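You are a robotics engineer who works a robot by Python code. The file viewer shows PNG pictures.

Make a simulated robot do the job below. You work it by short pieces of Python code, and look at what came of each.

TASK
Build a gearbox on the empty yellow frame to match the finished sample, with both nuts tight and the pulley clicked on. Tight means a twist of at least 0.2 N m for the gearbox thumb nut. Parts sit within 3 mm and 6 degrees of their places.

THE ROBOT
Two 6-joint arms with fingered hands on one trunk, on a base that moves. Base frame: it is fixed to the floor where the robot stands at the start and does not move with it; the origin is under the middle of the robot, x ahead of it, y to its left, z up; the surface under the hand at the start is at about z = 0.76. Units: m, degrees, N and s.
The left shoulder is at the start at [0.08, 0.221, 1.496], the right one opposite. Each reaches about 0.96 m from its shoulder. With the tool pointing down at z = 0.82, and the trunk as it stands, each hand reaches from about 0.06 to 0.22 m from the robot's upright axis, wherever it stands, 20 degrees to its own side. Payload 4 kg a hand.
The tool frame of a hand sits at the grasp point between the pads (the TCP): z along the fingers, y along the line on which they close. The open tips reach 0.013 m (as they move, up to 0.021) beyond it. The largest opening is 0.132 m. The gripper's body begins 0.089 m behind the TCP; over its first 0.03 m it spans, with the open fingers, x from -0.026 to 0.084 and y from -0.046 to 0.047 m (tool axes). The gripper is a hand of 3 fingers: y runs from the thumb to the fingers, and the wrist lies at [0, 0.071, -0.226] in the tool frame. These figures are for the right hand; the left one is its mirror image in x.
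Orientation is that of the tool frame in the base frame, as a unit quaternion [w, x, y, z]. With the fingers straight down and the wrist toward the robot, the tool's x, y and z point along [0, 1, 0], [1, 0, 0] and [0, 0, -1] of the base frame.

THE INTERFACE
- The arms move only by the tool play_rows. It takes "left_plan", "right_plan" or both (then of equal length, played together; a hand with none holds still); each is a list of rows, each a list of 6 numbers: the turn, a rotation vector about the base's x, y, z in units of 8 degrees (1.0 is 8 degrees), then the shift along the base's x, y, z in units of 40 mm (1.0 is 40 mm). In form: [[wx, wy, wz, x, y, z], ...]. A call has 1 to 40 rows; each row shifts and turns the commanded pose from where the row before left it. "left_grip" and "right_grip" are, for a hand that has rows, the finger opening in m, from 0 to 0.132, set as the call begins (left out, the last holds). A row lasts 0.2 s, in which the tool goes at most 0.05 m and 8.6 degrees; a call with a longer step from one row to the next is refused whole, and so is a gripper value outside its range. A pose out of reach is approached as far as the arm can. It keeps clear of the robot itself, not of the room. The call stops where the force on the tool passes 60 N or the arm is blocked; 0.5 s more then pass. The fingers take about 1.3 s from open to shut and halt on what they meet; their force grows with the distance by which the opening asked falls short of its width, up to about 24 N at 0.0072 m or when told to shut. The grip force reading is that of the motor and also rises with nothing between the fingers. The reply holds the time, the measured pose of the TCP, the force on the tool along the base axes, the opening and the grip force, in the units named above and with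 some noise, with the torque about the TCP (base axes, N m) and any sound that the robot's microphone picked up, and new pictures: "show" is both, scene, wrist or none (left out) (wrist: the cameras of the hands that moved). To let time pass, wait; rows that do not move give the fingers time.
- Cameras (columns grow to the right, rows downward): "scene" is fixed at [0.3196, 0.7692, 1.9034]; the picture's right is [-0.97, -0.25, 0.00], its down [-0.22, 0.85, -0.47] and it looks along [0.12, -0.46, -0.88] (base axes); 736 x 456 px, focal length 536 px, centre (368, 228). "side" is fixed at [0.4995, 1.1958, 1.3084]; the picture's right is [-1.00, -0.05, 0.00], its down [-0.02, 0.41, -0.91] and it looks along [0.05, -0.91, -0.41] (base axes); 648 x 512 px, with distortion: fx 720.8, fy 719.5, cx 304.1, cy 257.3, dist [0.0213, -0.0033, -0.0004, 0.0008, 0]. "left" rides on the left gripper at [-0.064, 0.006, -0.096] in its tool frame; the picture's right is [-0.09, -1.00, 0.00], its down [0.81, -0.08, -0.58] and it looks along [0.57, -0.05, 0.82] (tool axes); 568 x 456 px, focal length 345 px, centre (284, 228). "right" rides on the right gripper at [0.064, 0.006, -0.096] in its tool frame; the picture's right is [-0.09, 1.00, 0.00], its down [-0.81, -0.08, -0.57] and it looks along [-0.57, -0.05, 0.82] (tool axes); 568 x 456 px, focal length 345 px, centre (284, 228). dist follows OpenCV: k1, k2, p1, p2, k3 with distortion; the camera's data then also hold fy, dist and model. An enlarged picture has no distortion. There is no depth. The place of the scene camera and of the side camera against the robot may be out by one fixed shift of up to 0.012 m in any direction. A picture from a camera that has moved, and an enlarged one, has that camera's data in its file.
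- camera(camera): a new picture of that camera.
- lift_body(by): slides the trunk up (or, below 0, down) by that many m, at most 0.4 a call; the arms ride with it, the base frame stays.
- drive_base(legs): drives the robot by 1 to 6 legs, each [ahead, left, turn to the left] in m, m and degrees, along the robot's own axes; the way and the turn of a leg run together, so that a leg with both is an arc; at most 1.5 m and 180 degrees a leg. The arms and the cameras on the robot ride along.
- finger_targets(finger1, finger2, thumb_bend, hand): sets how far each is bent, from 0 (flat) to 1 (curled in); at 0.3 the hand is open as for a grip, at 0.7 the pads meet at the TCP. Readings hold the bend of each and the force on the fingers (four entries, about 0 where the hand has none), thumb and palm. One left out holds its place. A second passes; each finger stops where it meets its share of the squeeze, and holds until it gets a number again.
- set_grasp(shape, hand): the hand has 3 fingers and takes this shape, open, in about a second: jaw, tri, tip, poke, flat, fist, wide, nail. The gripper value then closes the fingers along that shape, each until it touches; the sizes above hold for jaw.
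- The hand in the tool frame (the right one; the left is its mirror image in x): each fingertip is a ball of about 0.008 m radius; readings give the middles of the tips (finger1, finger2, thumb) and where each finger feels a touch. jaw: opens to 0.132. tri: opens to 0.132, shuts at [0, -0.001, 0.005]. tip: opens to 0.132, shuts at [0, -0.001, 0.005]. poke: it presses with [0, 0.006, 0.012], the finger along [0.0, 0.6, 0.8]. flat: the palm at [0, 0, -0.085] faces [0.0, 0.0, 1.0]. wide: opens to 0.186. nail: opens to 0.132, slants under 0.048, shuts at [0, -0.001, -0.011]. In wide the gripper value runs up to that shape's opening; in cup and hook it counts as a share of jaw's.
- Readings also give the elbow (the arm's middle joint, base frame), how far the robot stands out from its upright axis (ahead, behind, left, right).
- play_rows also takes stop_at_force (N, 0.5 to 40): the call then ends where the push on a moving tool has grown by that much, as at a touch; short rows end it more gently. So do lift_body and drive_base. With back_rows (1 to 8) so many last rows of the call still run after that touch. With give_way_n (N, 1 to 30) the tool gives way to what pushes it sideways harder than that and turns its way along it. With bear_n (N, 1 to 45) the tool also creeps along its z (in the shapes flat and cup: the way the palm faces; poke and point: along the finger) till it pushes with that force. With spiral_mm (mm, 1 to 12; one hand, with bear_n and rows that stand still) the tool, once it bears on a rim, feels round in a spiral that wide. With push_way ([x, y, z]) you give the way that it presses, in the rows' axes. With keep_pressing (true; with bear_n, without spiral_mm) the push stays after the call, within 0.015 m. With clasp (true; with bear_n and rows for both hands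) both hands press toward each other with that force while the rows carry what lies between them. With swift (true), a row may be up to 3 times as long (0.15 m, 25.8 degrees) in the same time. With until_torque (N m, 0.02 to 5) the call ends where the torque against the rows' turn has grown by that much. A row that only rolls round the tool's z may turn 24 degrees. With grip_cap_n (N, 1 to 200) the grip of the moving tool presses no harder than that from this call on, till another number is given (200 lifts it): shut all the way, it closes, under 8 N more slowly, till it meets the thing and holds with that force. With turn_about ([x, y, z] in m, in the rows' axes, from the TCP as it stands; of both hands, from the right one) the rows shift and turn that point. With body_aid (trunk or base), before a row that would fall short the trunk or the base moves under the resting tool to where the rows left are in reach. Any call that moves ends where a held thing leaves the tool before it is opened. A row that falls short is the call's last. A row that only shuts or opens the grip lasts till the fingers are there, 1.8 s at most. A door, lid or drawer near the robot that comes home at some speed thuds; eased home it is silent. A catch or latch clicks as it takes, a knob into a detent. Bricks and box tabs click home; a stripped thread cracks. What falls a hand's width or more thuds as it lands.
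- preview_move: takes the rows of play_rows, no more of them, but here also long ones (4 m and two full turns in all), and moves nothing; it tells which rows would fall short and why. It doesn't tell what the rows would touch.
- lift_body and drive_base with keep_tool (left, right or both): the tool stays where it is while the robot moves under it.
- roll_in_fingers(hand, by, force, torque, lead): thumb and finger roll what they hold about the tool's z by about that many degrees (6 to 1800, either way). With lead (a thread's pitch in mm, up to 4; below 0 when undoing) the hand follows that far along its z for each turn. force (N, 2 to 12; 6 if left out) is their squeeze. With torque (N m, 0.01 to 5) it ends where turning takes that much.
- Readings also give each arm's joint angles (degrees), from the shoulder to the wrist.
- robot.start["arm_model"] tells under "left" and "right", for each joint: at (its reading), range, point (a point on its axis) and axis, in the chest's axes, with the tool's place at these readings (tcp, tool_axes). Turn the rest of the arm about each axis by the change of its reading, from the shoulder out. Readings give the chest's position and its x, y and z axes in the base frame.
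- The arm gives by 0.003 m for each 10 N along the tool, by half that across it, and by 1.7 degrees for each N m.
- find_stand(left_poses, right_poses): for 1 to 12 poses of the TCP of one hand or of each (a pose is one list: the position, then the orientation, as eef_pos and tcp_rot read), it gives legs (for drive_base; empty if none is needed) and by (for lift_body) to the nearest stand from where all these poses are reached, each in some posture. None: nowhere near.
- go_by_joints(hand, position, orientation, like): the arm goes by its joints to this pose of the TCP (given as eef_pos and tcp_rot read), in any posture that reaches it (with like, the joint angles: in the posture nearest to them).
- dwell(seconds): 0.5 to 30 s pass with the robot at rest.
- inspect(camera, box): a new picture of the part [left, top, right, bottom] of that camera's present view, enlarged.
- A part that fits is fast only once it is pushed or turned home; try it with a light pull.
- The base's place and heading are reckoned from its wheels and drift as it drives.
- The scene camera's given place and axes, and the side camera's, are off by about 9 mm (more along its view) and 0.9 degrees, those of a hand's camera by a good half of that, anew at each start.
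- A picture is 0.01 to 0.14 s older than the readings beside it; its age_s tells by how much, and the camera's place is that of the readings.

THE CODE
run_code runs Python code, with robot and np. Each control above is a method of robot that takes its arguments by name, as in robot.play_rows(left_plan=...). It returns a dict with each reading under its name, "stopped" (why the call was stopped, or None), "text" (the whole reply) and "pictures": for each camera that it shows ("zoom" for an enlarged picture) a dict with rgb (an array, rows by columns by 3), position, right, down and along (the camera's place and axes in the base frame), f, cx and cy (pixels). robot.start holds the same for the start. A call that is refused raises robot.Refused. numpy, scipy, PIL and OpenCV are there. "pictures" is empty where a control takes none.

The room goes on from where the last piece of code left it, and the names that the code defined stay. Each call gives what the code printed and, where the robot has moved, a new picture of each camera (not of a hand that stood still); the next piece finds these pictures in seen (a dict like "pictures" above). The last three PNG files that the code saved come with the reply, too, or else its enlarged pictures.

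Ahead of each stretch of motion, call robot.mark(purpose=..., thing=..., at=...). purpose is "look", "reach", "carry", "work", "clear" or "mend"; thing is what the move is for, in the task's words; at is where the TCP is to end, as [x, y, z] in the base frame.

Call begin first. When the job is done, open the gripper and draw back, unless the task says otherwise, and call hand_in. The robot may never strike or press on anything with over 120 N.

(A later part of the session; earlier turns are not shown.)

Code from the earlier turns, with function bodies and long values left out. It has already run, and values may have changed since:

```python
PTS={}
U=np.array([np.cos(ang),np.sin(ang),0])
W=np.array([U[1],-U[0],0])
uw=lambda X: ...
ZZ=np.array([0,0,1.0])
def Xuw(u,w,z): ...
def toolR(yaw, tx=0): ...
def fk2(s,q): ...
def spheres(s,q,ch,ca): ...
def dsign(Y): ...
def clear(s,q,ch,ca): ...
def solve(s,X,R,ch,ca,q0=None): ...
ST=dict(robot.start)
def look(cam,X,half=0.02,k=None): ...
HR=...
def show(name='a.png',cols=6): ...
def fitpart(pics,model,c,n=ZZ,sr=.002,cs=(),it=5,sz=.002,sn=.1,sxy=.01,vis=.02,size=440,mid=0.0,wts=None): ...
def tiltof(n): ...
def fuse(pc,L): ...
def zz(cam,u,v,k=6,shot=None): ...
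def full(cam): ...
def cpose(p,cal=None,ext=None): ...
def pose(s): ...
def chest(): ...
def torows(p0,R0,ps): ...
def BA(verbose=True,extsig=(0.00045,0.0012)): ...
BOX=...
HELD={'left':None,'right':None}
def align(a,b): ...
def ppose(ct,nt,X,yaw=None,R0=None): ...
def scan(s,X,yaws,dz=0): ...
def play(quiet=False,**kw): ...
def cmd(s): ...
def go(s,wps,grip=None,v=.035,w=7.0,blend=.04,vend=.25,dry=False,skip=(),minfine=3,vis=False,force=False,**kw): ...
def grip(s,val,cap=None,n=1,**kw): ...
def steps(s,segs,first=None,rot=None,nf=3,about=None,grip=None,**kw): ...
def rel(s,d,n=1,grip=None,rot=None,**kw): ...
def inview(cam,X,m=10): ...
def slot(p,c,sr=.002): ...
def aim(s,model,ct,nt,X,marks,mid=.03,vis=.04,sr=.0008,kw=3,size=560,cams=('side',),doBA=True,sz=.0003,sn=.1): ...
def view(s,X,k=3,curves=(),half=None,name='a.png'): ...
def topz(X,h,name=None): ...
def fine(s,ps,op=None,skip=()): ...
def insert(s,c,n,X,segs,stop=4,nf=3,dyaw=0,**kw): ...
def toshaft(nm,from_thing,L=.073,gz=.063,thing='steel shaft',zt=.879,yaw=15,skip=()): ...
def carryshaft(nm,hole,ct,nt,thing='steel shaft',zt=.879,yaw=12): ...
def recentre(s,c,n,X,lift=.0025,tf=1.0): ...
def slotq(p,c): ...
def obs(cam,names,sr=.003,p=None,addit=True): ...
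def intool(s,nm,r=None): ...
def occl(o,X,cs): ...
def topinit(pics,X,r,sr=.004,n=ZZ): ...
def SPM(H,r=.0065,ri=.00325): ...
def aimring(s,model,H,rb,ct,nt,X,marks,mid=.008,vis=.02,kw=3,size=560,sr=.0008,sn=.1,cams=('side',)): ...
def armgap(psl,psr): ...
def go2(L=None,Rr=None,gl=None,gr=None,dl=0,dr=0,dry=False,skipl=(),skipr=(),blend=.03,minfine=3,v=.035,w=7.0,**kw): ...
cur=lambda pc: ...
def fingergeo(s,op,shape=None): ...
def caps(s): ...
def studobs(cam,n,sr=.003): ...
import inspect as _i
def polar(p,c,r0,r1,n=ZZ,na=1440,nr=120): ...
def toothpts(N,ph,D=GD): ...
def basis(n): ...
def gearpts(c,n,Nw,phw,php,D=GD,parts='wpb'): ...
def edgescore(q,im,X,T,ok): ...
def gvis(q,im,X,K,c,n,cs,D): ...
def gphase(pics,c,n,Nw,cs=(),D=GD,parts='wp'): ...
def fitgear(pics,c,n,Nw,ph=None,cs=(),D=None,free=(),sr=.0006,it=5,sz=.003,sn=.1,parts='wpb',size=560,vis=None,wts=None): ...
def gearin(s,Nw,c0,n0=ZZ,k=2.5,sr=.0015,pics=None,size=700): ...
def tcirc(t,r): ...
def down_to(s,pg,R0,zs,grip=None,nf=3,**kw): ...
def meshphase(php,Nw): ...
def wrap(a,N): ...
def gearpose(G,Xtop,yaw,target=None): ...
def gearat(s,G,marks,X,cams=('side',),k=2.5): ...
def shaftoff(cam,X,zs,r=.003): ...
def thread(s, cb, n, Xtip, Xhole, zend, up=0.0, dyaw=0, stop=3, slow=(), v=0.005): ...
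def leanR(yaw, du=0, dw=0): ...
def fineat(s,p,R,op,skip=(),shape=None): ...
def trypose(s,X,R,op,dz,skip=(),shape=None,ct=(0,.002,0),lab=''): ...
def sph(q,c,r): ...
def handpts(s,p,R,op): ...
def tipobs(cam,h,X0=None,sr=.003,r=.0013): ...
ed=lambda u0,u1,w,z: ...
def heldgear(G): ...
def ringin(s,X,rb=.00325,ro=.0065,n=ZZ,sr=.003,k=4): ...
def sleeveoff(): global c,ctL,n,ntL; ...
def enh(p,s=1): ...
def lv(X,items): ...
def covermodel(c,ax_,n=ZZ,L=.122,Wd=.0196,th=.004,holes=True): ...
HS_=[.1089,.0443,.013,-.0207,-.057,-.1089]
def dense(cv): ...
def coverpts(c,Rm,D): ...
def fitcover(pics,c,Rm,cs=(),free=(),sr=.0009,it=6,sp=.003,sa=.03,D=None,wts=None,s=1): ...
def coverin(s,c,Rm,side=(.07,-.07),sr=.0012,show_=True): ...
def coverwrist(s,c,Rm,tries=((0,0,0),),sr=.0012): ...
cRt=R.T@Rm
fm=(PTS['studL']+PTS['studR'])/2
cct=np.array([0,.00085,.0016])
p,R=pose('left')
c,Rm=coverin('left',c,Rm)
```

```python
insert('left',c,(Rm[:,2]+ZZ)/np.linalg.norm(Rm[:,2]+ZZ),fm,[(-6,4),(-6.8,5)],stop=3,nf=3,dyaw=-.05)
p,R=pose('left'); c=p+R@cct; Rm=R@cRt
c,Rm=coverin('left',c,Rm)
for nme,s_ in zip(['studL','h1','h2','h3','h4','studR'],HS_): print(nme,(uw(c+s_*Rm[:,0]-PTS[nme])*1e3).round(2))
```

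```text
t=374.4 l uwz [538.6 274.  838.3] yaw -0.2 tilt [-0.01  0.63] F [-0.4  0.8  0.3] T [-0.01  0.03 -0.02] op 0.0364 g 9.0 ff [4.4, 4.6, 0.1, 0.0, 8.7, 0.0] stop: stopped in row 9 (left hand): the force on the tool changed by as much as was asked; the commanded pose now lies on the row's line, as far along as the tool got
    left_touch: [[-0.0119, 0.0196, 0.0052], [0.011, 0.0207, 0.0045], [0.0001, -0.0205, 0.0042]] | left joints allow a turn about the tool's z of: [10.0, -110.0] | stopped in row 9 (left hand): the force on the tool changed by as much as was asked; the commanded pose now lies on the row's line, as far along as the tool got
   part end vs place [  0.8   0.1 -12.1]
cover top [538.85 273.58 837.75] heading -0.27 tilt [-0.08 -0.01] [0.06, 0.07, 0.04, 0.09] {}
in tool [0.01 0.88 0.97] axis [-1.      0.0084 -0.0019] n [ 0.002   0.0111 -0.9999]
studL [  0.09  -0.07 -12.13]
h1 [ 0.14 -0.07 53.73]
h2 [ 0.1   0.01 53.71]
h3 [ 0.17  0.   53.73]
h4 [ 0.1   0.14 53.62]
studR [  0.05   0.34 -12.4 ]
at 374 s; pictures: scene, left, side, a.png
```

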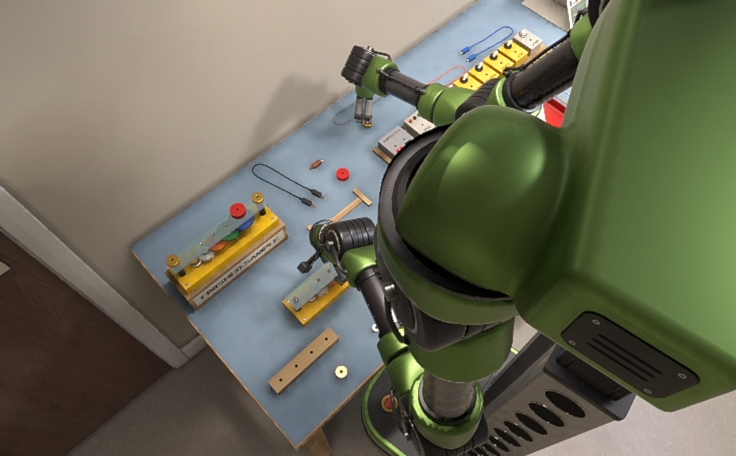

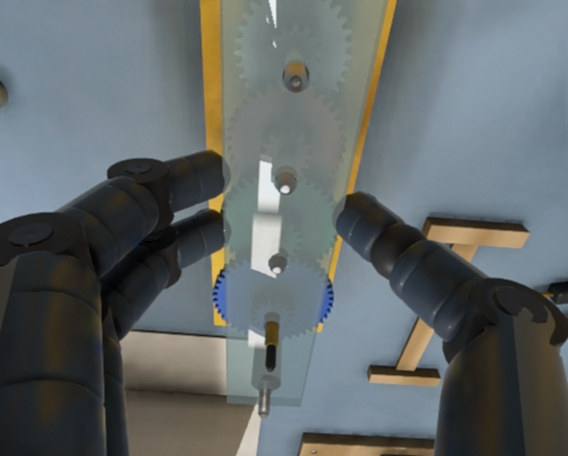

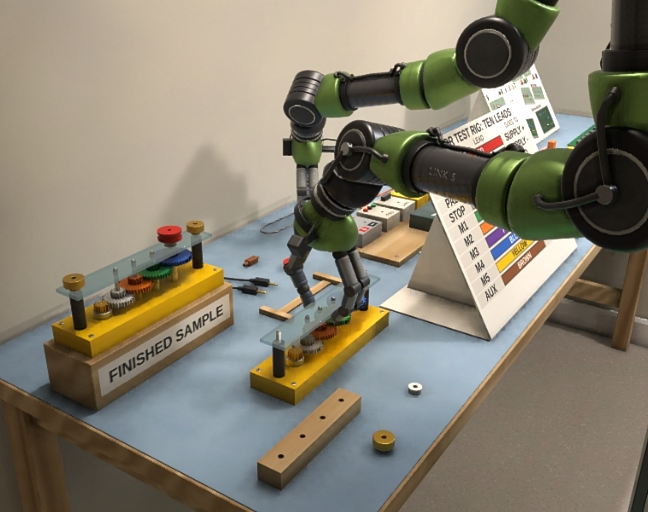

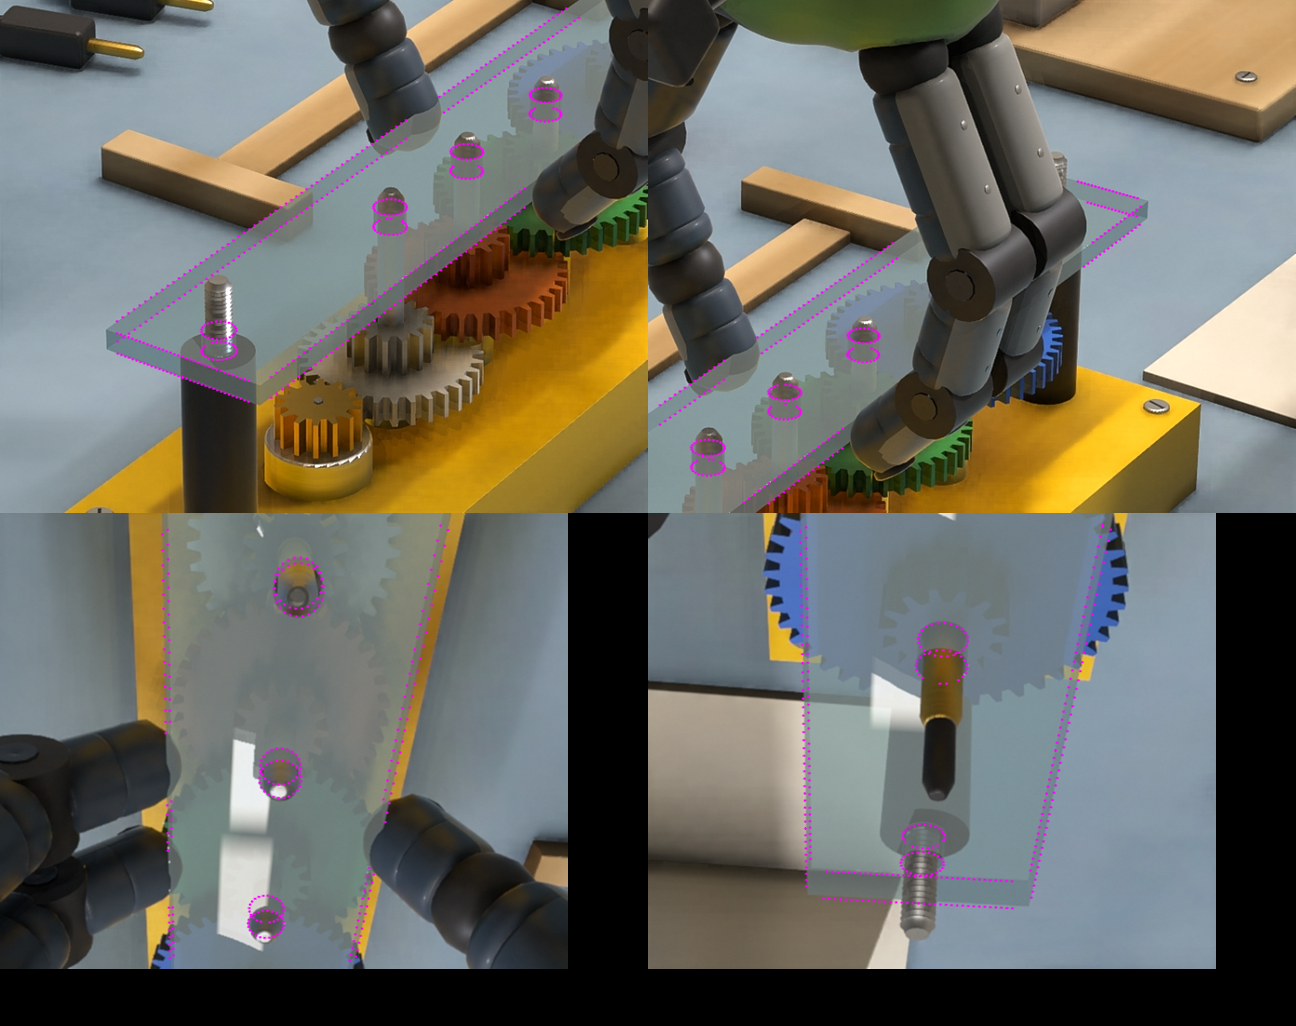

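```python
HELD['left']=None
BOX['cover']=([.4168,.2535,.8328],[.6608,.2935,.8378])
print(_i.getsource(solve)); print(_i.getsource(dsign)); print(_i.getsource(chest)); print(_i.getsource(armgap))
ch,ca=chest(); print('chest',uw(ch),'left sh',uw(ch+ca@fk2('left',np.array(ST['left_joint angles']))[2][1]),'right sh',uw(ch+ca@fk2('right',np.array(ST['right_joint angles']))[2][1]))
for s in('left','right'):
  for st in('studL','studR'):
    print(s,st)
    for yaw in range(-180,181,30):
        trypose(s,PTS[st]*[1,1,0]+[0,0,.8475],toolR(yaw),.034,0,skip=(st,'sl1s','sl2s','cover'),shape='tip',ct=(0,.003,.005),lab='  %4d'%yaw)
```

```text
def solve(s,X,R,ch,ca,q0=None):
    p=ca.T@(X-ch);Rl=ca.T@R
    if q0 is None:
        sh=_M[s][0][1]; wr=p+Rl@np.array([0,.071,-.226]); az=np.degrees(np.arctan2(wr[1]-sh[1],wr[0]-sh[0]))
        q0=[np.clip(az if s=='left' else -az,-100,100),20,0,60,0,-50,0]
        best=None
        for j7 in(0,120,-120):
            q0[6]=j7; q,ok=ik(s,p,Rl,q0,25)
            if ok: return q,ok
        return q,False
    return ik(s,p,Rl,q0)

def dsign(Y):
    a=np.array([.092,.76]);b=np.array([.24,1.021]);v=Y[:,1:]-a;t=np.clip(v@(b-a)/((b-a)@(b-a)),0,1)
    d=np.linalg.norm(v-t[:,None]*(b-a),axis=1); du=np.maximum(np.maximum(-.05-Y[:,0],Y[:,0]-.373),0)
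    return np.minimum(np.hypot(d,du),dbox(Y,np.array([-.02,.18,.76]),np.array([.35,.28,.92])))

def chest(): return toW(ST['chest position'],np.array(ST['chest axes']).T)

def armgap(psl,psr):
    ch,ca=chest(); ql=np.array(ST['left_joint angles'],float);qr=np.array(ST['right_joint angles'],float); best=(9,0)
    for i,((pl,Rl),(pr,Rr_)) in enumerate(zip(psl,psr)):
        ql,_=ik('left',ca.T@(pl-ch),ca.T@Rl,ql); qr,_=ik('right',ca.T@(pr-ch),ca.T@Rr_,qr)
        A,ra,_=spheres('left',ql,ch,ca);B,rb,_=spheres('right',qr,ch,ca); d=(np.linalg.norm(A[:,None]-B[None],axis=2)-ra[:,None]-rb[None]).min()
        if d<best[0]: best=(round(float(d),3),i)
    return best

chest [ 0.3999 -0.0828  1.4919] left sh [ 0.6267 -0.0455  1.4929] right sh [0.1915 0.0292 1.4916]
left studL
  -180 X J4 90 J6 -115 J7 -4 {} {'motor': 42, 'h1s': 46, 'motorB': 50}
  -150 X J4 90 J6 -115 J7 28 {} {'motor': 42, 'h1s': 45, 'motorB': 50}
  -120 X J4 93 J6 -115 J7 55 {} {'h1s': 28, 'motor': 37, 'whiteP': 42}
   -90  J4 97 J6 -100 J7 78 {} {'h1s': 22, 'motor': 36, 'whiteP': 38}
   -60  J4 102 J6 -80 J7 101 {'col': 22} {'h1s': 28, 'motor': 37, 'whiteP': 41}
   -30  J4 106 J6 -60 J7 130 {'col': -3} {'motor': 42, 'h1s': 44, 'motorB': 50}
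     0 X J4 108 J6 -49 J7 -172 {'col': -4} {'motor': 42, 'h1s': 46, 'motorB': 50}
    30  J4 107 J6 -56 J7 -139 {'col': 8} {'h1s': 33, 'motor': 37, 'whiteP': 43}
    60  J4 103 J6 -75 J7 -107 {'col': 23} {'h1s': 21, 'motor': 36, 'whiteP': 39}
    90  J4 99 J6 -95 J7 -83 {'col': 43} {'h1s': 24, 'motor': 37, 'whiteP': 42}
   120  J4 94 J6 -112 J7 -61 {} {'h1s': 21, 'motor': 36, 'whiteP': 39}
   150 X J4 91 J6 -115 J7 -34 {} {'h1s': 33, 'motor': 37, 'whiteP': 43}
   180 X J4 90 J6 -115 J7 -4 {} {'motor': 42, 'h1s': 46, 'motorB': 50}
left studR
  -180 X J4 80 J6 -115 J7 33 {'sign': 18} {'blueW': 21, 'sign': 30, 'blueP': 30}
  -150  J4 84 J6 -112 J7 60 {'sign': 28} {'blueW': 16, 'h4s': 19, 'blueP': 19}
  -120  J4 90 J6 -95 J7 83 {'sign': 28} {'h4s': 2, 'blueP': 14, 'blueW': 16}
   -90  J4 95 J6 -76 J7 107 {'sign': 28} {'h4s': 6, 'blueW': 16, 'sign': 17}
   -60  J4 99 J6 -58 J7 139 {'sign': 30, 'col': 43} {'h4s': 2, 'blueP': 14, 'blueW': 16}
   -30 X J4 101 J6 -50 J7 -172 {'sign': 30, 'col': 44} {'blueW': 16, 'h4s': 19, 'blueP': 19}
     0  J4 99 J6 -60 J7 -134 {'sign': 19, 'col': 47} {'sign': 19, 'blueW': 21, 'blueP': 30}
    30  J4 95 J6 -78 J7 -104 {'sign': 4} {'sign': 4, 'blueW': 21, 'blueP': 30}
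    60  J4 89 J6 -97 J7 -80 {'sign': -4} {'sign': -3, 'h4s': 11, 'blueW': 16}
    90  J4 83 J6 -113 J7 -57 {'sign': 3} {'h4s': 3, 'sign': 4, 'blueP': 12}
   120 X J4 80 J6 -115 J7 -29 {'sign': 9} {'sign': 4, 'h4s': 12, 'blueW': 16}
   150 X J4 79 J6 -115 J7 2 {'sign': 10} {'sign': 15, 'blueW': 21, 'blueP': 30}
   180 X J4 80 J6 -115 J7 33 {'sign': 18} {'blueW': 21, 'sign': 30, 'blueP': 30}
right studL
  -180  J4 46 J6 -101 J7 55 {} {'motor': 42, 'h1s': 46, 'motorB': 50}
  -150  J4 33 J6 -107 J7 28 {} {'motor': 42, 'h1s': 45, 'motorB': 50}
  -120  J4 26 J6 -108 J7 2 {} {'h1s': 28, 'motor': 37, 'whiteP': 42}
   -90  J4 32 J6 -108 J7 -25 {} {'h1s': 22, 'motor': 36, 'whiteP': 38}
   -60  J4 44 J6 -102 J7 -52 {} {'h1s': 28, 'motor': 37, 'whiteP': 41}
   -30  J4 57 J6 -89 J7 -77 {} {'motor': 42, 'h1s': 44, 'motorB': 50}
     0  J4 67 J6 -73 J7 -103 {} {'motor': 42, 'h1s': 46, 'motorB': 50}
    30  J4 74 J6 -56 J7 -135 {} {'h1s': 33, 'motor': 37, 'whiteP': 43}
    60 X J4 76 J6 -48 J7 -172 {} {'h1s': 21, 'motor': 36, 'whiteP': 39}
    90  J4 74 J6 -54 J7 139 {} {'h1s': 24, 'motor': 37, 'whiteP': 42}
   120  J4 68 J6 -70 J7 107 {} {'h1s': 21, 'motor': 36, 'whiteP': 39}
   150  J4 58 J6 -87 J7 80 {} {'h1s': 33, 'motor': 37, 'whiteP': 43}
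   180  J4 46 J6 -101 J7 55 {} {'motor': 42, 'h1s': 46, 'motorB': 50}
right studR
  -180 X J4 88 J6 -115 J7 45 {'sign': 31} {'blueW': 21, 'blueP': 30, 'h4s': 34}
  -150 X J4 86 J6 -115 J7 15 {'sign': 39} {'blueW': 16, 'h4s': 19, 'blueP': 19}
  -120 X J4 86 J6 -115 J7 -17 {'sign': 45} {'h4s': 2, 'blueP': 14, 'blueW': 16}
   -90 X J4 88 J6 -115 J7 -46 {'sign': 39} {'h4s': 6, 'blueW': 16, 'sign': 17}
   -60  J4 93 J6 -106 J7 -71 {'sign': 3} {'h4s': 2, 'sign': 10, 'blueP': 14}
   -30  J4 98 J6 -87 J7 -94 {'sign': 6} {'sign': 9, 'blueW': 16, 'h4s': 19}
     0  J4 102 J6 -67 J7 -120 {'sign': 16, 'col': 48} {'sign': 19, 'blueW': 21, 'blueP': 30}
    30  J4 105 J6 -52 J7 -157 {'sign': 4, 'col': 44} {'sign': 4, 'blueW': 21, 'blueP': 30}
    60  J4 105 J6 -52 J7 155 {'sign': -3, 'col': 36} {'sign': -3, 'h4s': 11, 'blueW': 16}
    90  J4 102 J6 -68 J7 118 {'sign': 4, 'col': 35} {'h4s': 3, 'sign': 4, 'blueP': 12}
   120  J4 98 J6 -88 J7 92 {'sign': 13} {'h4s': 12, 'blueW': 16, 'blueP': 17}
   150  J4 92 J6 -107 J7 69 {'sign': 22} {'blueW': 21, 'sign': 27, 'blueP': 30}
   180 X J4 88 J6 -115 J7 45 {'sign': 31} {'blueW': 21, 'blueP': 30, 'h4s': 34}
at 374 s; pictures: none, as the robot has not moved
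```

```python
BOX['rack']=([.6265,.162,.7],[.7965,.195,.783])
for s,nm,z in(('left','nutB',.771),('left','spD',.770),('right','spD',.770),('right','red',.770),('left','red',.770)):
    print(s,nm)
    for yaw in range(-120,121,30):
        trypose(s,PTS[nm]*[1,1,0]+[0,0,z],toolR(yaw),.04,0,shape='nail',ct=(0,.002,-.011),lab='  %4d'%yaw)
for s in('left','right'):
    print(s,'h4')
    for yaw in range(-120,121,30):
        trypose(s,PTS['h4']*[1,1,0]+[0,0,.849],toolR(yaw),.03,0,shape='nail',ct=(0,.002,-.011),skip=('h4s','cover','blueW','blueP'),lab='  %4d'%yaw)
```

```text
left nutB
  -120  J4 93 J6 -106 J7 31 {'col': -29} {'rack': 10, 'cover': 74, 'sl1s': 87}
   -90  J4 95 J6 -96 J7 50 {'col': -44} {'rack': 31, 'cover': 69, 'sl1s': 84}
   -60  J4 97 J6 -80 J7 68 {'col': -61} {'rack': 17, 'cover': 92, 'whiteW': 102}
   -30  J4 100 J6 -59 J7 89 {'col': -78} {'rack': 1, 'cover': 82, 'sl1s': 88}
     0  J4 101 J6 -32 J7 129 {'col': -78} {'rack': -2, 'cover': 76, 'sl1s': 83}
    30  J4 101 J6 -30 J7 -132 {'col': -8} {'rack': 1, 'cover': 90, 'sl1s': 100}
    60  J4 100 J6 -58 J7 -90 {'col': 32} {'rack': 15, 'cover': 112, 'studL': 125}
    90  J4 98 J6 -80 J7 -69 {'col': 27} {'rack': 31, 'cover': 109, 'whiteW': 123}
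   120  J4 95 J6 -95 J7 -51 {'col': 8} {'rack': 10, 'cover': 97, 'whiteW': 101}
left spD
  -120  J4 93 J6 -90 J7 59 {'col': 7} {'rack': 26, 'cover': 56, 'blueW': 63}
   -90  J4 96 J6 -72 J7 79 {'col': 7} {'rack': 27, 'cover': 49, 'h2s': 63}
   -60  J4 98 J6 -48 J7 105 {'col': 27} {'rack': 45, 'cover': 60, 'blueW': 72}
   -30  J4 99 J6 -26 J7 164 {} {'greenW': 50, 'blueW': 55, 'orangeW': 59}
     0  J4 99 J6 -40 J7 -118 {} {'orangeW': 46, 'greenW': 48, 'whiteW': 54}
    30  J4 97 J6 -65 J7 -86 {} {'rack': 33, 'whiteW': 55, 'orangeW': 57}
    60  J4 94 J6 -85 J7 -66 {} {'rack': 14, 'whiteW': 81, 'cover': 86}
    90  J4 91 J6 -99 J7 -47 {} {'rack': 26, 'cover': 91, 'blueW': 93}
   120  J4 89 J6 -109 J7 -26 {'col': 47} {'rack': 57, 'blueW': 69, 'greenW': 69}
right spD
  -120  J4 56 J6 -109 J7 12 {} {'rack': 26, 'whiteW': 74, 'orangeW': 77}
   -90  J4 56 J6 -109 J7 -13 {} {'rack': 27, 'cover': 91, 'sign': 98}
   -60  J4 60 J6 -103 J7 -37 {} {'rack': 45, 'blueW': 72, 'greenW': 76}
   -30  J4 66 J6 -92 J7 -60 {'col': 49} {'greenW': 50, 'blueW': 55, 'orangeW': 59}
     0  J4 73 J6 -75 J7 -83 {'col': 45} {'orangeW': 46, 'greenW': 48, 'whiteW': 54}
    30  J4 79 J6 -55 J7 -109 {} {'rack': 33, 'whiteW': 55, 'orangeW': 57}
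    60  J4 82 J6 -37 J7 -150 {} {'rack': 14, 'cover': 60, 'blueW': 64}
    90  J4 82 J6 -37 J7 150 {} {'rack': 26, 'cover': 49, 'greenW': 62}
   120  J4 79 J6 -55 J7 108 {} {'cover': 56, 'rack': 57, 'blueW': 69}
right red
  -120 X J4 18 J6 -89 J7 -30 {} {'rig': 27, 'cover': 123, 'sign': 125}
   -90  J4 34 J6 -83 J7 -54 {} {'rig': 20, 'sign': 112, 'cover': 129}
   -60  J4 49 J6 -70 J7 -79 {'sign': 20} {'rig': 32, 'sign': 119, 'cover': 141}
   -30  J4 59 J6 -52 J7 -106 {'sign': 5} {'rig': 49, 'sign': 130, 'wall': 134}
     0  J4 64 J6 -36 J7 -147 {'sign': 1} {'rig': 42, 'sign': 127, 'wall': 127}
    30  J4 64 J6 -35 J7 153 {'sign': 2} {'rig': 45, 'sign': 130, 'wall': 134}
    60  J4 60 J6 -50 J7 110 {'sign': 4} {'rig': 30, 'wall': 130, 'sign': 143}
    90  J4 51 J6 -68 J7 82 {'sign': 26} {'rig': 30, 'wall': 118, 'sampleBase': 137}
   120  J4 37 J6 -82 J7 57 {} {'rig': 30, 'wall': 125, 'sampleBase': 144}
left red
  -120 X J4 27 J6 -75 J7 -164 {} {'rig': 27, 'wall': 125, 'sampleBase': 146}
   -90 X J4 27 J6 -51 J7 -168 {} {'rig': 20, 'wall': 118, 'sampleBase': 147}
   -60 X J4 36 J6 -33 J7 -172 {} {'rig': 32, 'wall': 130, 'cover': 141}
   -30 X J4 2 J6 -7 J7 -172 {} {'rig': 65, 'sign': 130, 'wall': 134}
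     0 X J4 35 J6 -33 J7 -124 {'sign': 42} {'rig': 72, 'sign': 127, 'wall': 127}
    30 X J4 2 J6 -43 J7 -79 {} {'rig': 45, 'sign': 130, 'wall': 134}
    60 X J4 2 J6 -62 J7 -61 {} {'rig': 30, 'sign': 119, 'cover': 122}
    90 X J4 27 J6 -89 J7 -48 {'sign': 39} {'rig': 30, 'sign': 112, 'cover': 135}
   120 X J4 27 J6 -100 J7 -25 {'sign': 38} {'rig': 30, 'sign': 124, 'sampleBase': 144}
left h4
  -120  J4 90 J6 -98 J7 76 {} {'h3s': 2, 'studR': 12, 'greenP': 16}
   -90  J4 95 J6 -79 J7 99 {'col': 48} {'studR': 4, 'h3s': 5, 'sl2s': 14}
   -60  J4 99 J6 -59 J7 128 {'col': 33} {'h3s': 2, 'studR': 12, 'greenP': 16}
   -30  J4 101 J6 -47 J7 171 {'col': 35} {'h3s': 9, 'greenP': 18, 'greenW': 25}
     0  J4 100 J6 -54 J7 -141 {'col': 41} {'h3s': 22, 'greenP': 25, 'greenW': 26}
    30  J4 97 J6 -72 J7 -108 {'sign': 28, 'col': 46} {'studR': 21, 'sl2s': 21, 'h3s': 21}
    60  J4 92 J6 -92 J7 -84 {'sign': 1} {'studR': 1, 'h3s': 9, 'sl2s': 13}
    90  J4 86 J6 -109 J7 -61 {'sign': 1} {'h3s': 2, 'studR': 3, 'sl2s': 14}
   120 X J4 82 J6 -115 J7 -35 {'sign': 29} {'studR': 1, 'h3s': 9, 'sl2s': 13}
right h4
  -120 X J4 74 J6 -115 J7 -10 {} {'h3s': 2, 'studR': 12, 'greenP': 16}
   -90 X J4 77 J6 -115 J7 -40 {} {'studR': 4, 'h3s': 5, 'sl2s': 14}
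   -60  J4 82 J6 -105 J7 -65 {} {'h3s': 2, 'studR': 12, 'greenP': 16}
   -30  J4 88 J6 -88 J7 -88 {'sign': 39} {'h3s': 9, 'greenP': 18, 'greenW': 25}
     0  J4 94 J6 -69 J7 -114 {'sign': 43} {'h3s': 22, 'greenP': 25, 'greenW': 26}
    30  J4 97 J6 -52 J7 -149 {'sign': 31, 'col': 49} {'studR': 21, 'sl2s': 21, 'h3s': 21}
    60  J4 98 J6 -49 J7 163 {'sign': 5, 'col': 46} {'studR': 1, 'h3s': 9, 'sl2s': 13}
    90  J4 95 J6 -63 J7 123 {'sign': 3} {'h3s': 2, 'studR': 3, 'sl2s': 14}
   120  J4 90 J6 -82 J7 96 {'sign': 4} {'studR': 1, 'h3s': 9, 'sl2s': 13}
at 374 s; pictures: none, as the robot has not moved
```

```python
print([k for k in robot.start]); print({k:robot.start[k] for k in robot.start if 'trunk' in k or 'body' in k or 'lift' in k or 'stands' in k})
ch,ca=chest()
def gapq(ql,qr):
    A,ra,_=spheres('left',ql,ch,ca);B,rb,_=spheres('right',qr,ch,ca); return (np.linalg.norm(A[:,None]-B[None],axis=2)-ra[:,None]-rb[None]).min()
QR={y:solve('right',PTS['studL']*[1,1,0]+[0,0,.845],toolR(y),ch,ca)[0] for y in (45,30,0,-30,-60,-90,-120,-150,180,150,120,90)}
for X,yaw in(((.6707,.1064,.759),75),((.6707,.1064,.81),75),((.6707,.1064,.81),90),((.74,.10,.84),75),((.78,.10,.84),80),((.80,.14,.86),75),((.83,.2,.9),60)):
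    ql,ok=solve('left',Xuw(*X),toolR(yaw),ch,ca); print(X,yaw,ok,ql.round(),{k:round(v*1e3) for k,v in clear('left',ql,ch,ca).items()},[round(gapq(ql,q)*1e3) for q in QR.values()])
```

```text
['stopped', 'text', 'clock', 'left_eef_pos', 'left_tcp_rot', 'left_force', 'left_ft_torque', 'left_opening', 'left_grip_force', 'left_shape', 'left_bend', 'left_finger forces', 'left_fingertips', 'left_joint angles', 'left_elbow', 'right_eef_pos', 'right_tcp_rot', 'right_force', 'right_ft_torque', 'right_opening', 'right_grip_force', 'right_shape', 'right_bend', 'right_finger forces', 'right_fingertips', 'right_joint angles', 'right_elbow', 'trunk travel left (down, up)', 'robot x, y, heading', 'stands out', 'chest position', 'chest axes', 'pictures', 'arm_model']
{'trunk travel left (down, up)': [-0.748, 0.092], 'stands out': [0.779, 0.29, 0.867, 0.308]}
(0.6707, 0.1064, 0.759) 75 True [-21. -32.   0.  98. -43. -70. -78.] {'sign': 196, 'sample': 281, 'wall': 536, 'col': 35} [33, 22, 20, 31, 50, 45, 61, 85, 78, 81, 85, 85]
(0.6707, 0.1064, 0.81) 75 True [-21. -35.   0. 109. -41. -76. -83.] {'sign': 207, 'sample': 289, 'wall': 536, 'col': 42} [16, 4, -5, 3, 33, 30, 42, 74, 76, 76, 76, 70]
(0.6707, 0.1064, 0.81) 90 True [-20. -32.   0. 108. -39. -86. -73.] {'sign': 196, 'sample': 289, 'wall': 527, 'col': 35} [-2, -13, -21, -13, 18, 30, 42, 74, 76, 76, 76, 53]
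(0.74, 0.1, 0.84) 75 True [   9.  -37.    0.  115.  -38.  -60. -110.] {'sign': 273, 'sample': 302, 'wall': 542, 'col': -56} [35, 20, 4, 13, 33, 65, 57, 76, 100, 100, 100, 90]
(0.78, 0.1, 0.84) 80 True [  22.  -33.    0.  114.  -35.  -57. -118.] {'sign': 305, 'sample': 302, 'wall': 542, 'col': -78} [47, 31, 6, 4, 29, 62, 78, 89, 110, 110, 110, 101]
(0.8, 0.14, 0.86) 75 True [  22.  -28.    0.  114.  -31.  -59. -127.] {'sign': 317, 'sample': 272, 'wall': 502, 'col': -70} [39, 22, -8, -22, -5, 28, 63, 69, 94, 99, 99, 87]
(0.83, 0.2, 0.9) 60 True [  24.  -20.    0.  116.  -19.  -60. -150.] {'sign': 321, 'sample': 228, 'wall': 442, 'col': -17} [63, 50, 19, -7, -14, 3, 34, 63, 81, 105, 106, 95]
at 374 s; pictures: none, as the robot has not moved
```

```python
RB=toolR(75); pB=PTS['nutB']*[1,1,0]+[0,0,.7594+.0165]-RB@np.array([0,.0035,0])
p,R=cmd('left')
wp=[(p+[0,0,.035],R),(Xuw(.60,.20,.875),toolR(35)),(pB+[0,0,.06],RB),(pB+[0,0,.028],RB)]
go('left',wp,grip=.05,dry=True,skip=('cover',),blend=.03)
robot.mark(purpose='clear',thing='gearbox cover',at=[float(x) for x in p+[0,0,.035]])
grip('left',.05)
robot.mark(purpose='reach',thing='gearbox thumb nut',at=[float(x) for x in pB])
go('left',wp,skip=('cover',),blend=.03)
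c,Rm,_=fitcover([look('side',c+d*Rm[:,0],k=6) for d in(.07,-.07)],c,Rm,sr=.0008); show('b.png',2)
view('left',PTS['nutB'],k=3)
```

```text
left 15 rows; unreachable [] clear {'sign': (0.114, 0), 'sample': (0.128, 0), 'wall': (0.367, 0), 'col': (0.03, 0)} 
   q end [-19. -35.   0. 108. -41. -74. -83.] J4min 106 J6 -77..-52 |J7|max 155
   near (mm,row): {'greenW': (15, 0), 'h1s': (19, 3), 'greenP': (19, 0), 'h2s': (21, 0), 'h3s': (22, 0)}
t=375.6 l uwz [538.6 273.4 837.8] yaw -0.2 tilt [-0.01  0.63] F [ 0.   0.2 -0.2] T [-0.03  0.01  0.02] op 0.0498 g 0.1 ff [0.1, 0.0, 0.0, 0.0, 0.0, 0.0] stop: None
    left_mean force: [0.06, 0.06, 0.33] | right_mean force: [-0.13, 0.16, -0.14] | left joints allow a turn about the tool's z of: [10.0, -110.0]
   meas-cmd [-0.  -0.6 -0.5]
   tips [[-12.0, 33.1, 5.6], [12.0, 32.0, 5.3], [0.5, -34.0, 3.8]]
left 15 rows; unreachable [] clear {'sign': (0.114, 0), 'sample': (0.128, 0), 'wall': (0.367, 0), 'col': (0.03, 0)} 
   q end [-19. -35.   0. 108. -42. -74. -83.] J4min 106 J6 -77..-52 |J7|max 155
   near (mm,row): {'greenW': (15, 0), 'h1s': (19, 3), 'greenP': (19, 0), 'h2s': (21, 0), 'blueW': (22, 0)}
t=379.1 l uwz [674.3 105.8 804.4] yaw 75.0 tilt [ 0.31 -0.08] F [-0.2 -0.3  0.6] T [-0.02 -0.01  0.  ] op 0.0496 g 0.1 ff [0.0, 0.1, 0.0, 0.0, 0.0, 0.0] stop: None
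    left joints allow a turn about the tool's z of: [40.0, -80.0]
   meas-cmd [ 0.2 -1.5  0.5]
   miss [ 1.3 -0.5  0.5] q [-20.8, -35.2, 0.0, 108.7, -41.3, -74.7, -82.1]
cover top [533.55 277.06 834.35] heading 0.00 tilt [ 0.23 -0.48] [0.04, 0.05] {}
at 379 s; pictures: scene, left, side, b.png, a.png
```

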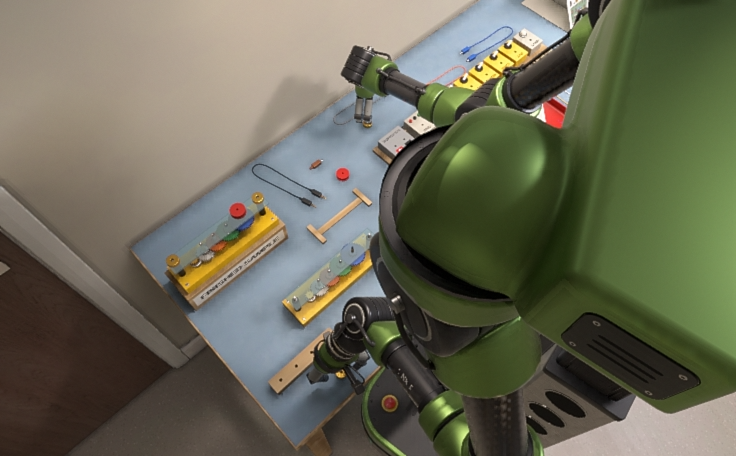

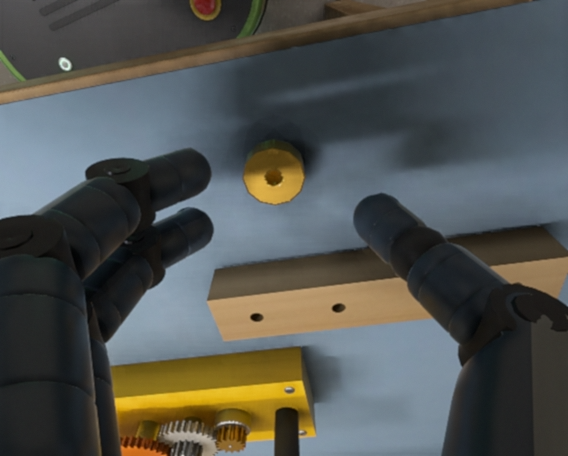

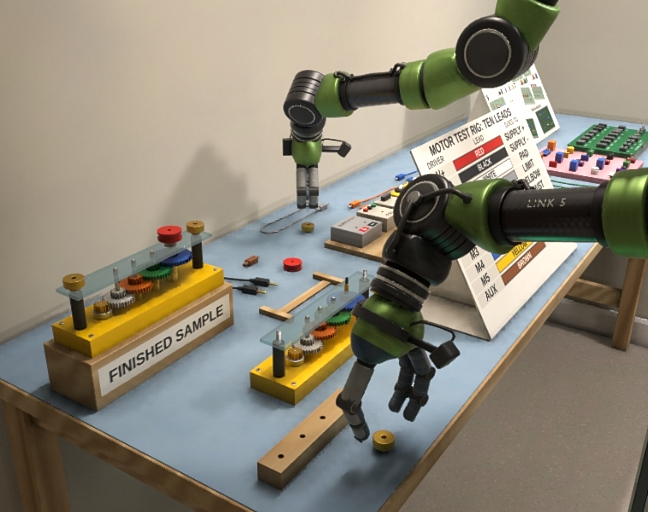

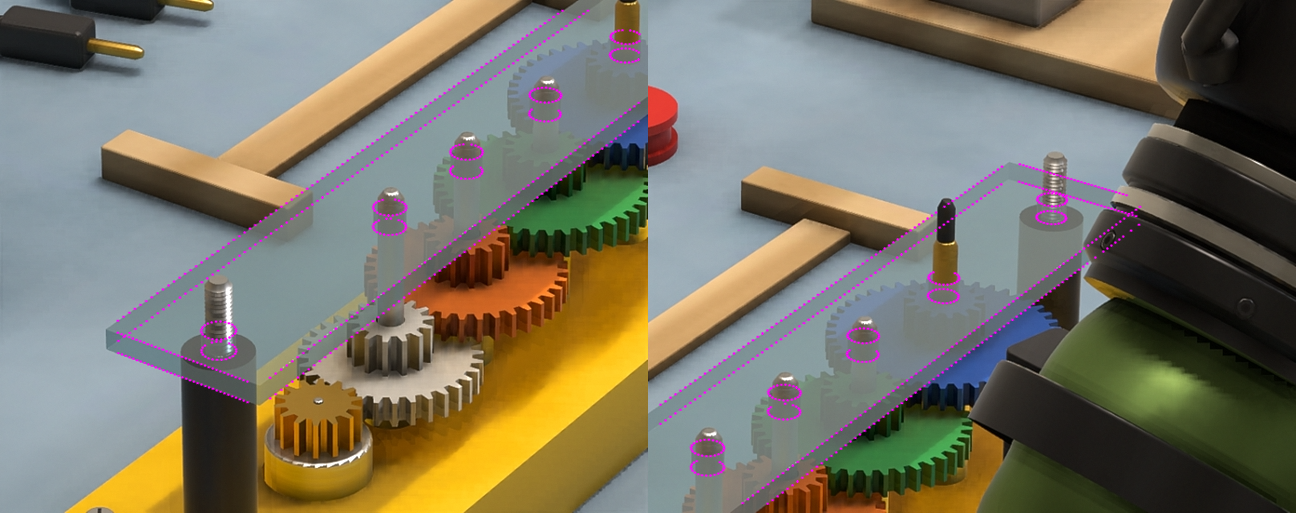

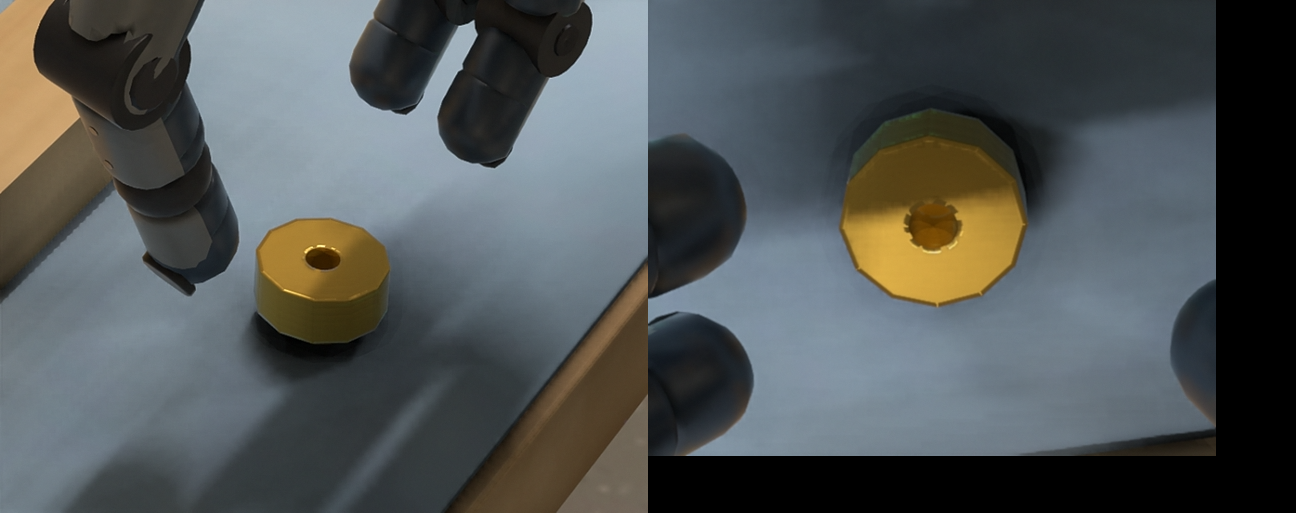

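```python
NUTM=[('circ',.0123,.0144,0,360),('circ',.0030,.0144,0,360),('sil',.0123,.0052,.0135)]
def nutin(s,cb,n=ZZ,cams=('side',),sr=.0015,sz=.0005,sn=.03,kw=3,model=None):
    p,R=pose(s); pics=[look(cm,cb+.009*n,k=6) for cm in cams]+[look(s,cb+.009*n,k=kw)]
    c,n=fitpart(pics,model or NUTM,cb,n,sr=sr,cs=[(a_,b_,r-.0004) for a_,b_,r in caps(s)],vis=.026,mid=.008,it=6,size=560,sz=sz,sn=sn); show(cols=3)
    print('bottom',(uw(c)*1e3).round(2),'tilt',tiltof(n),'in tool',(R.T@(c-p)*1e3).round(2),(R.T@n).round(3)); return c,n
obs('left',['r3','r4'],.003); show('b.png'); BA(verbose=False)
cn,nn=nutin('left',PTS['nutB']*[1,1,0]+[0,0,.7596])
print(ST['left_fingertips'])
```

```text
Traceback (most recent call last):
  File "code200", line 6, in <module>
    obs('left',['r3','r4'],.003); show('b.png'); BA(verbose=False)
    ~~~^^^^^^^^^^^^^^^^^^^^^^^^^
  File "code71", line 13, in obs
    n0=len(OBS); out=_obs(cam,names,sr,p,addit)
                     ~~~~^^^^^^^^^^^^^^^^^^^^^^
  File "code47", line 24, in obs
    r=HR[n]; c=blob(pp,X,r,sr,dark=(n!='motor'))
      ~~^^^
KeyError: 'r3'
at 379 s; pictures: 1018_zoom.png
```

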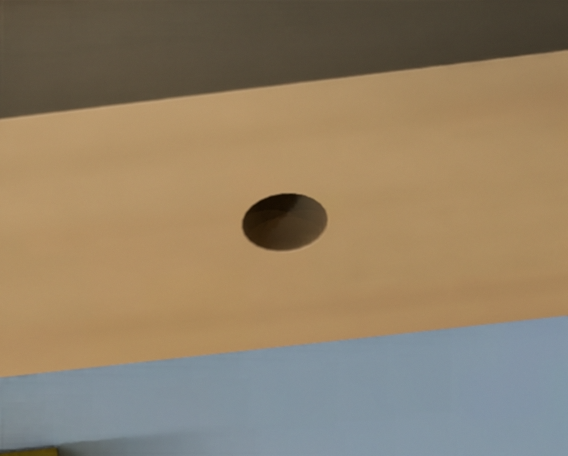

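```python
print(HR)
obs('left',['scFL'],.003); show('b.png'); BA(verbose=False)
cn,nn=nutin('left',PTS['nutB']*[1,1,0]+[0,0,.7596])
cw,_=nutin('left',cn,cams=(),sz=.0001,sn=.003)
print(ST['left_fingertips'])
```

```text
{'red': 0.0024, 'blue': 0.0032, 'green': 0.0032, 'nutA': 0.0032, 'nutB': 0.0032, 'spM': 0.0032, 'spS': 0.0032, 'spD': 0.0032, 'spT': 0.0032, 'sl2': 0.00335, 'h1': 0.0032, 'h2': 0.0032, 'h3': 0.0032, 'h4': 0.0032, 'motor': 0.0009, 'hm': 0.01245, 'spX': 0.0032, 'sl1': 0.0033, 'orange': 0.0032, 'white': 0.0032, 'scBL': 0.0033, 'scFL': 0.0033, 'scBR': 0.0033, 'scFR': 0.0033, 'r4': 0.0035}
left scFL off [ 0.24 -1.22] r 2.60 0 1 
bottom [670.48 106.31 759.59] tilt [ 1.24 -0.83] in tool [ 0.58  4.74 45.12] [-0.017 -0.013 -1.   ]
bottom [670.75 106.09 759.59] tilt [ 0.   -0.01] in tool [ 0.3   4.53 45.12] [ 0.003  0.005 -1.   ]
[[-0.012, 0.0331, 0.0056], [0.012, 0.032, 0.0053], [0.0005, -0.034, 0.0038]]
at 379 s; pictures: b.png, a.png
```

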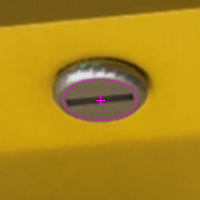

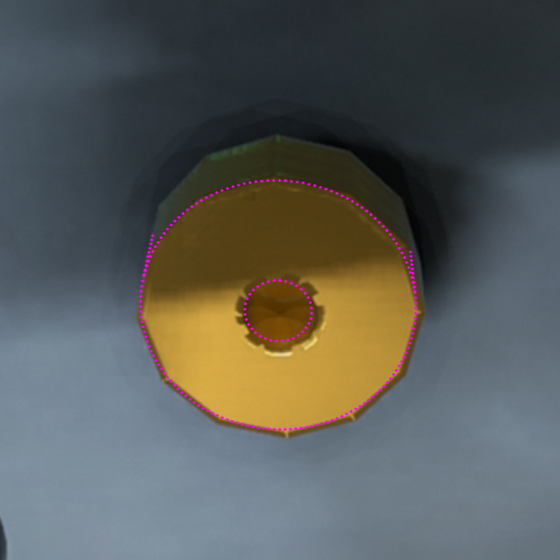

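```python
cn=(cn+cw)/2; pB=cn+[0,0,.0162]-RB@np.array([0,.002,0])
down_to('left',pB,RB,[8,8,6,3.5,2,1.5],grip=.036,stop_at_force=3)
cn2,_=nutin('left',cn,cams=(),sz=.0001,sn=.003); print(ST['left_fingertips']); a,b=view('left',cn+[0,0,.008],k=2.5,name='b.png')
```

```text
t=380.9 l uwz [670.2 106.4 776.1] yaw 75.0 tilt [ 0.03 -0.39] F [-0.1 -0.  -0.5] T [ 0.01 -0.02 -0.03] op 0.0384 g 0.0 ff [0.0, 0.1, 0.0, 0.0, 0.0, 0.1] stop: None
    left joints allow a turn about the tool's z of: [40.0, -160.0]
   meas-cmd [-1.1 -0.3  0.9]
bottom [670.5  104.73 761.9 ] tilt [-0.    0.02] in tool [-1.77  1.27 13.65] [ 0.006 -0.001 -1.   ]
[[-0.0117, 0.0271, 0.0049], [0.0115, 0.0257, 0.0053], [-0.0003, -0.028, 0.0037]]
at 381 s; pictures: scene, left, side, a.png, b.png
```

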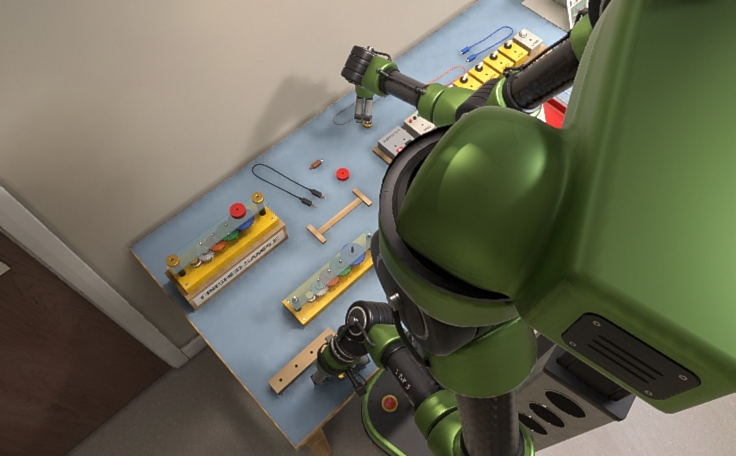

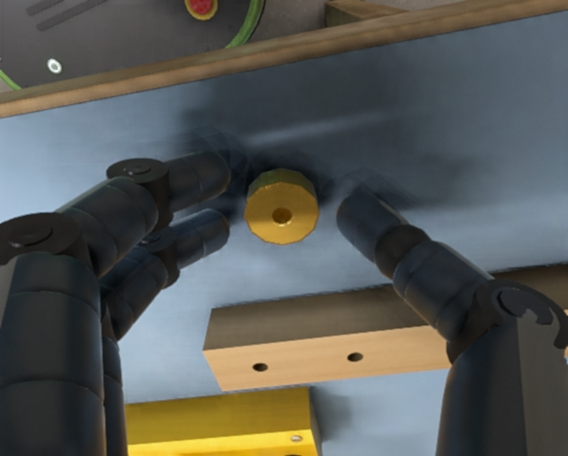

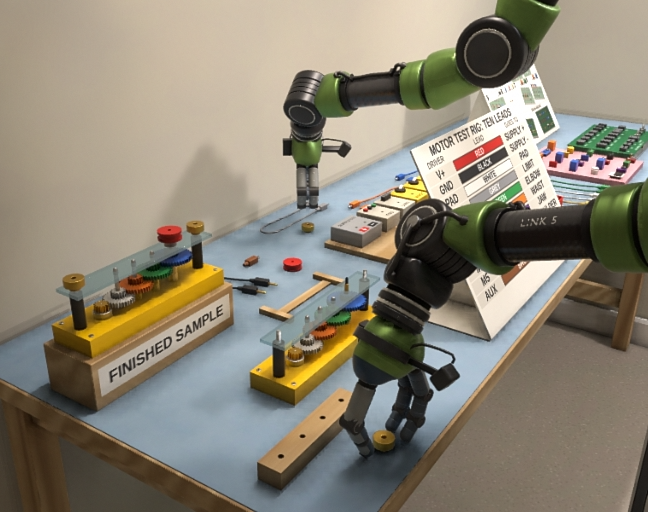

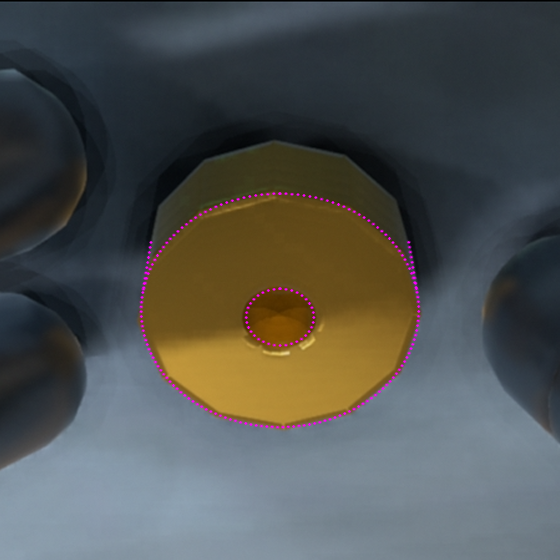

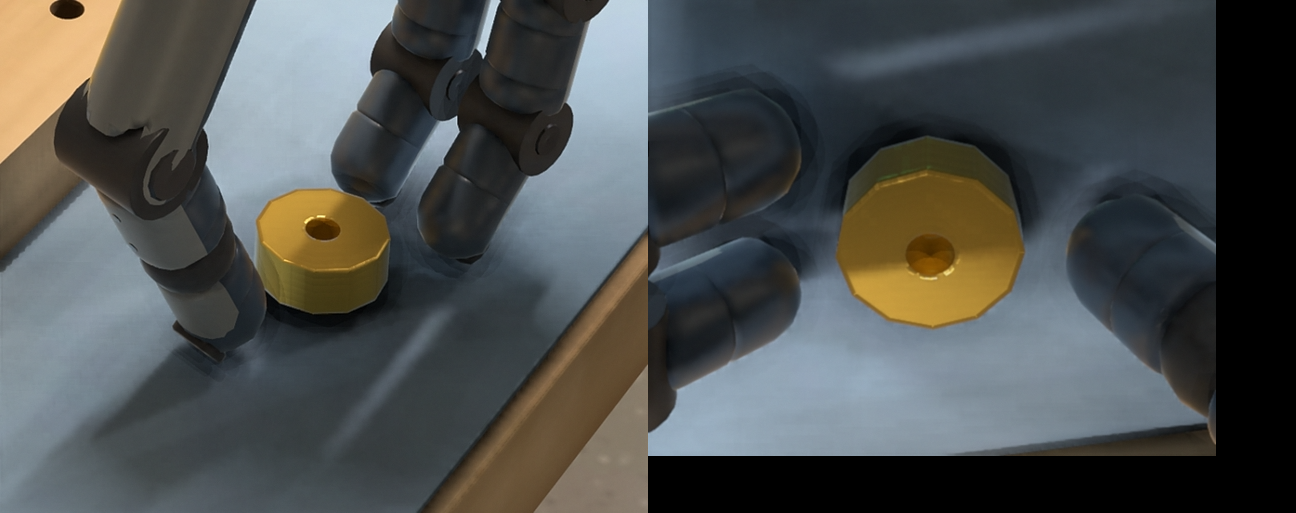

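```python
grip('left',0,cap=8)
NUTM=[('circ',.01255,.0144,0,360),('circ',.0031,.0144,0,360),('sil',.01255,.0052,.0135)]
cn2,nn=nutin('left',cn,sz=.0005,sn=.02); print(ST['left_fingertips'])
```

```text
t=382.3 l uwz [671.  107.4 774.9] yaw 75.0 tilt [ 0.03 -0.39] F [-0.2 -0.1  0. ] T [-0.03 -0.03  0.01] op 0.0195 g 5.5 ff [1.4, 2.3, 0.0, 0.0, 3.7, 0.0] stop: None
    left_mean force: [0.05, -0.01, 0.15] | left_touch: [[-0.0069, 0.0107, 0.0043], [0.0078, 0.011, 0.0054], [-0.0004, -0.0118, 0.0041]] | right_mean force: [0.16, 0.06, 0.08] | left joints allow a turn about the tool's z of: [40.0, -160.0]
   meas-cmd [ 0.1  0.8 -0.5]
   tips [[-12.0, 17.1, 5.2], [11.8, 16.7, 4.9], [0.1, -19.6, 4.3]]
bottom [671.14 107.16 759.45] tilt [-0.06 -2.42] in tool [-0.35 -0.04 15.43] [-0.034  0.011 -0.999]
[[-0.012, 0.0171, 0.0052], [0.0118, 0.0167, 0.0049], [0.0001, -0.0196, 0.0043]]
at 382 s; pictures: scene, left, side, a.png
```

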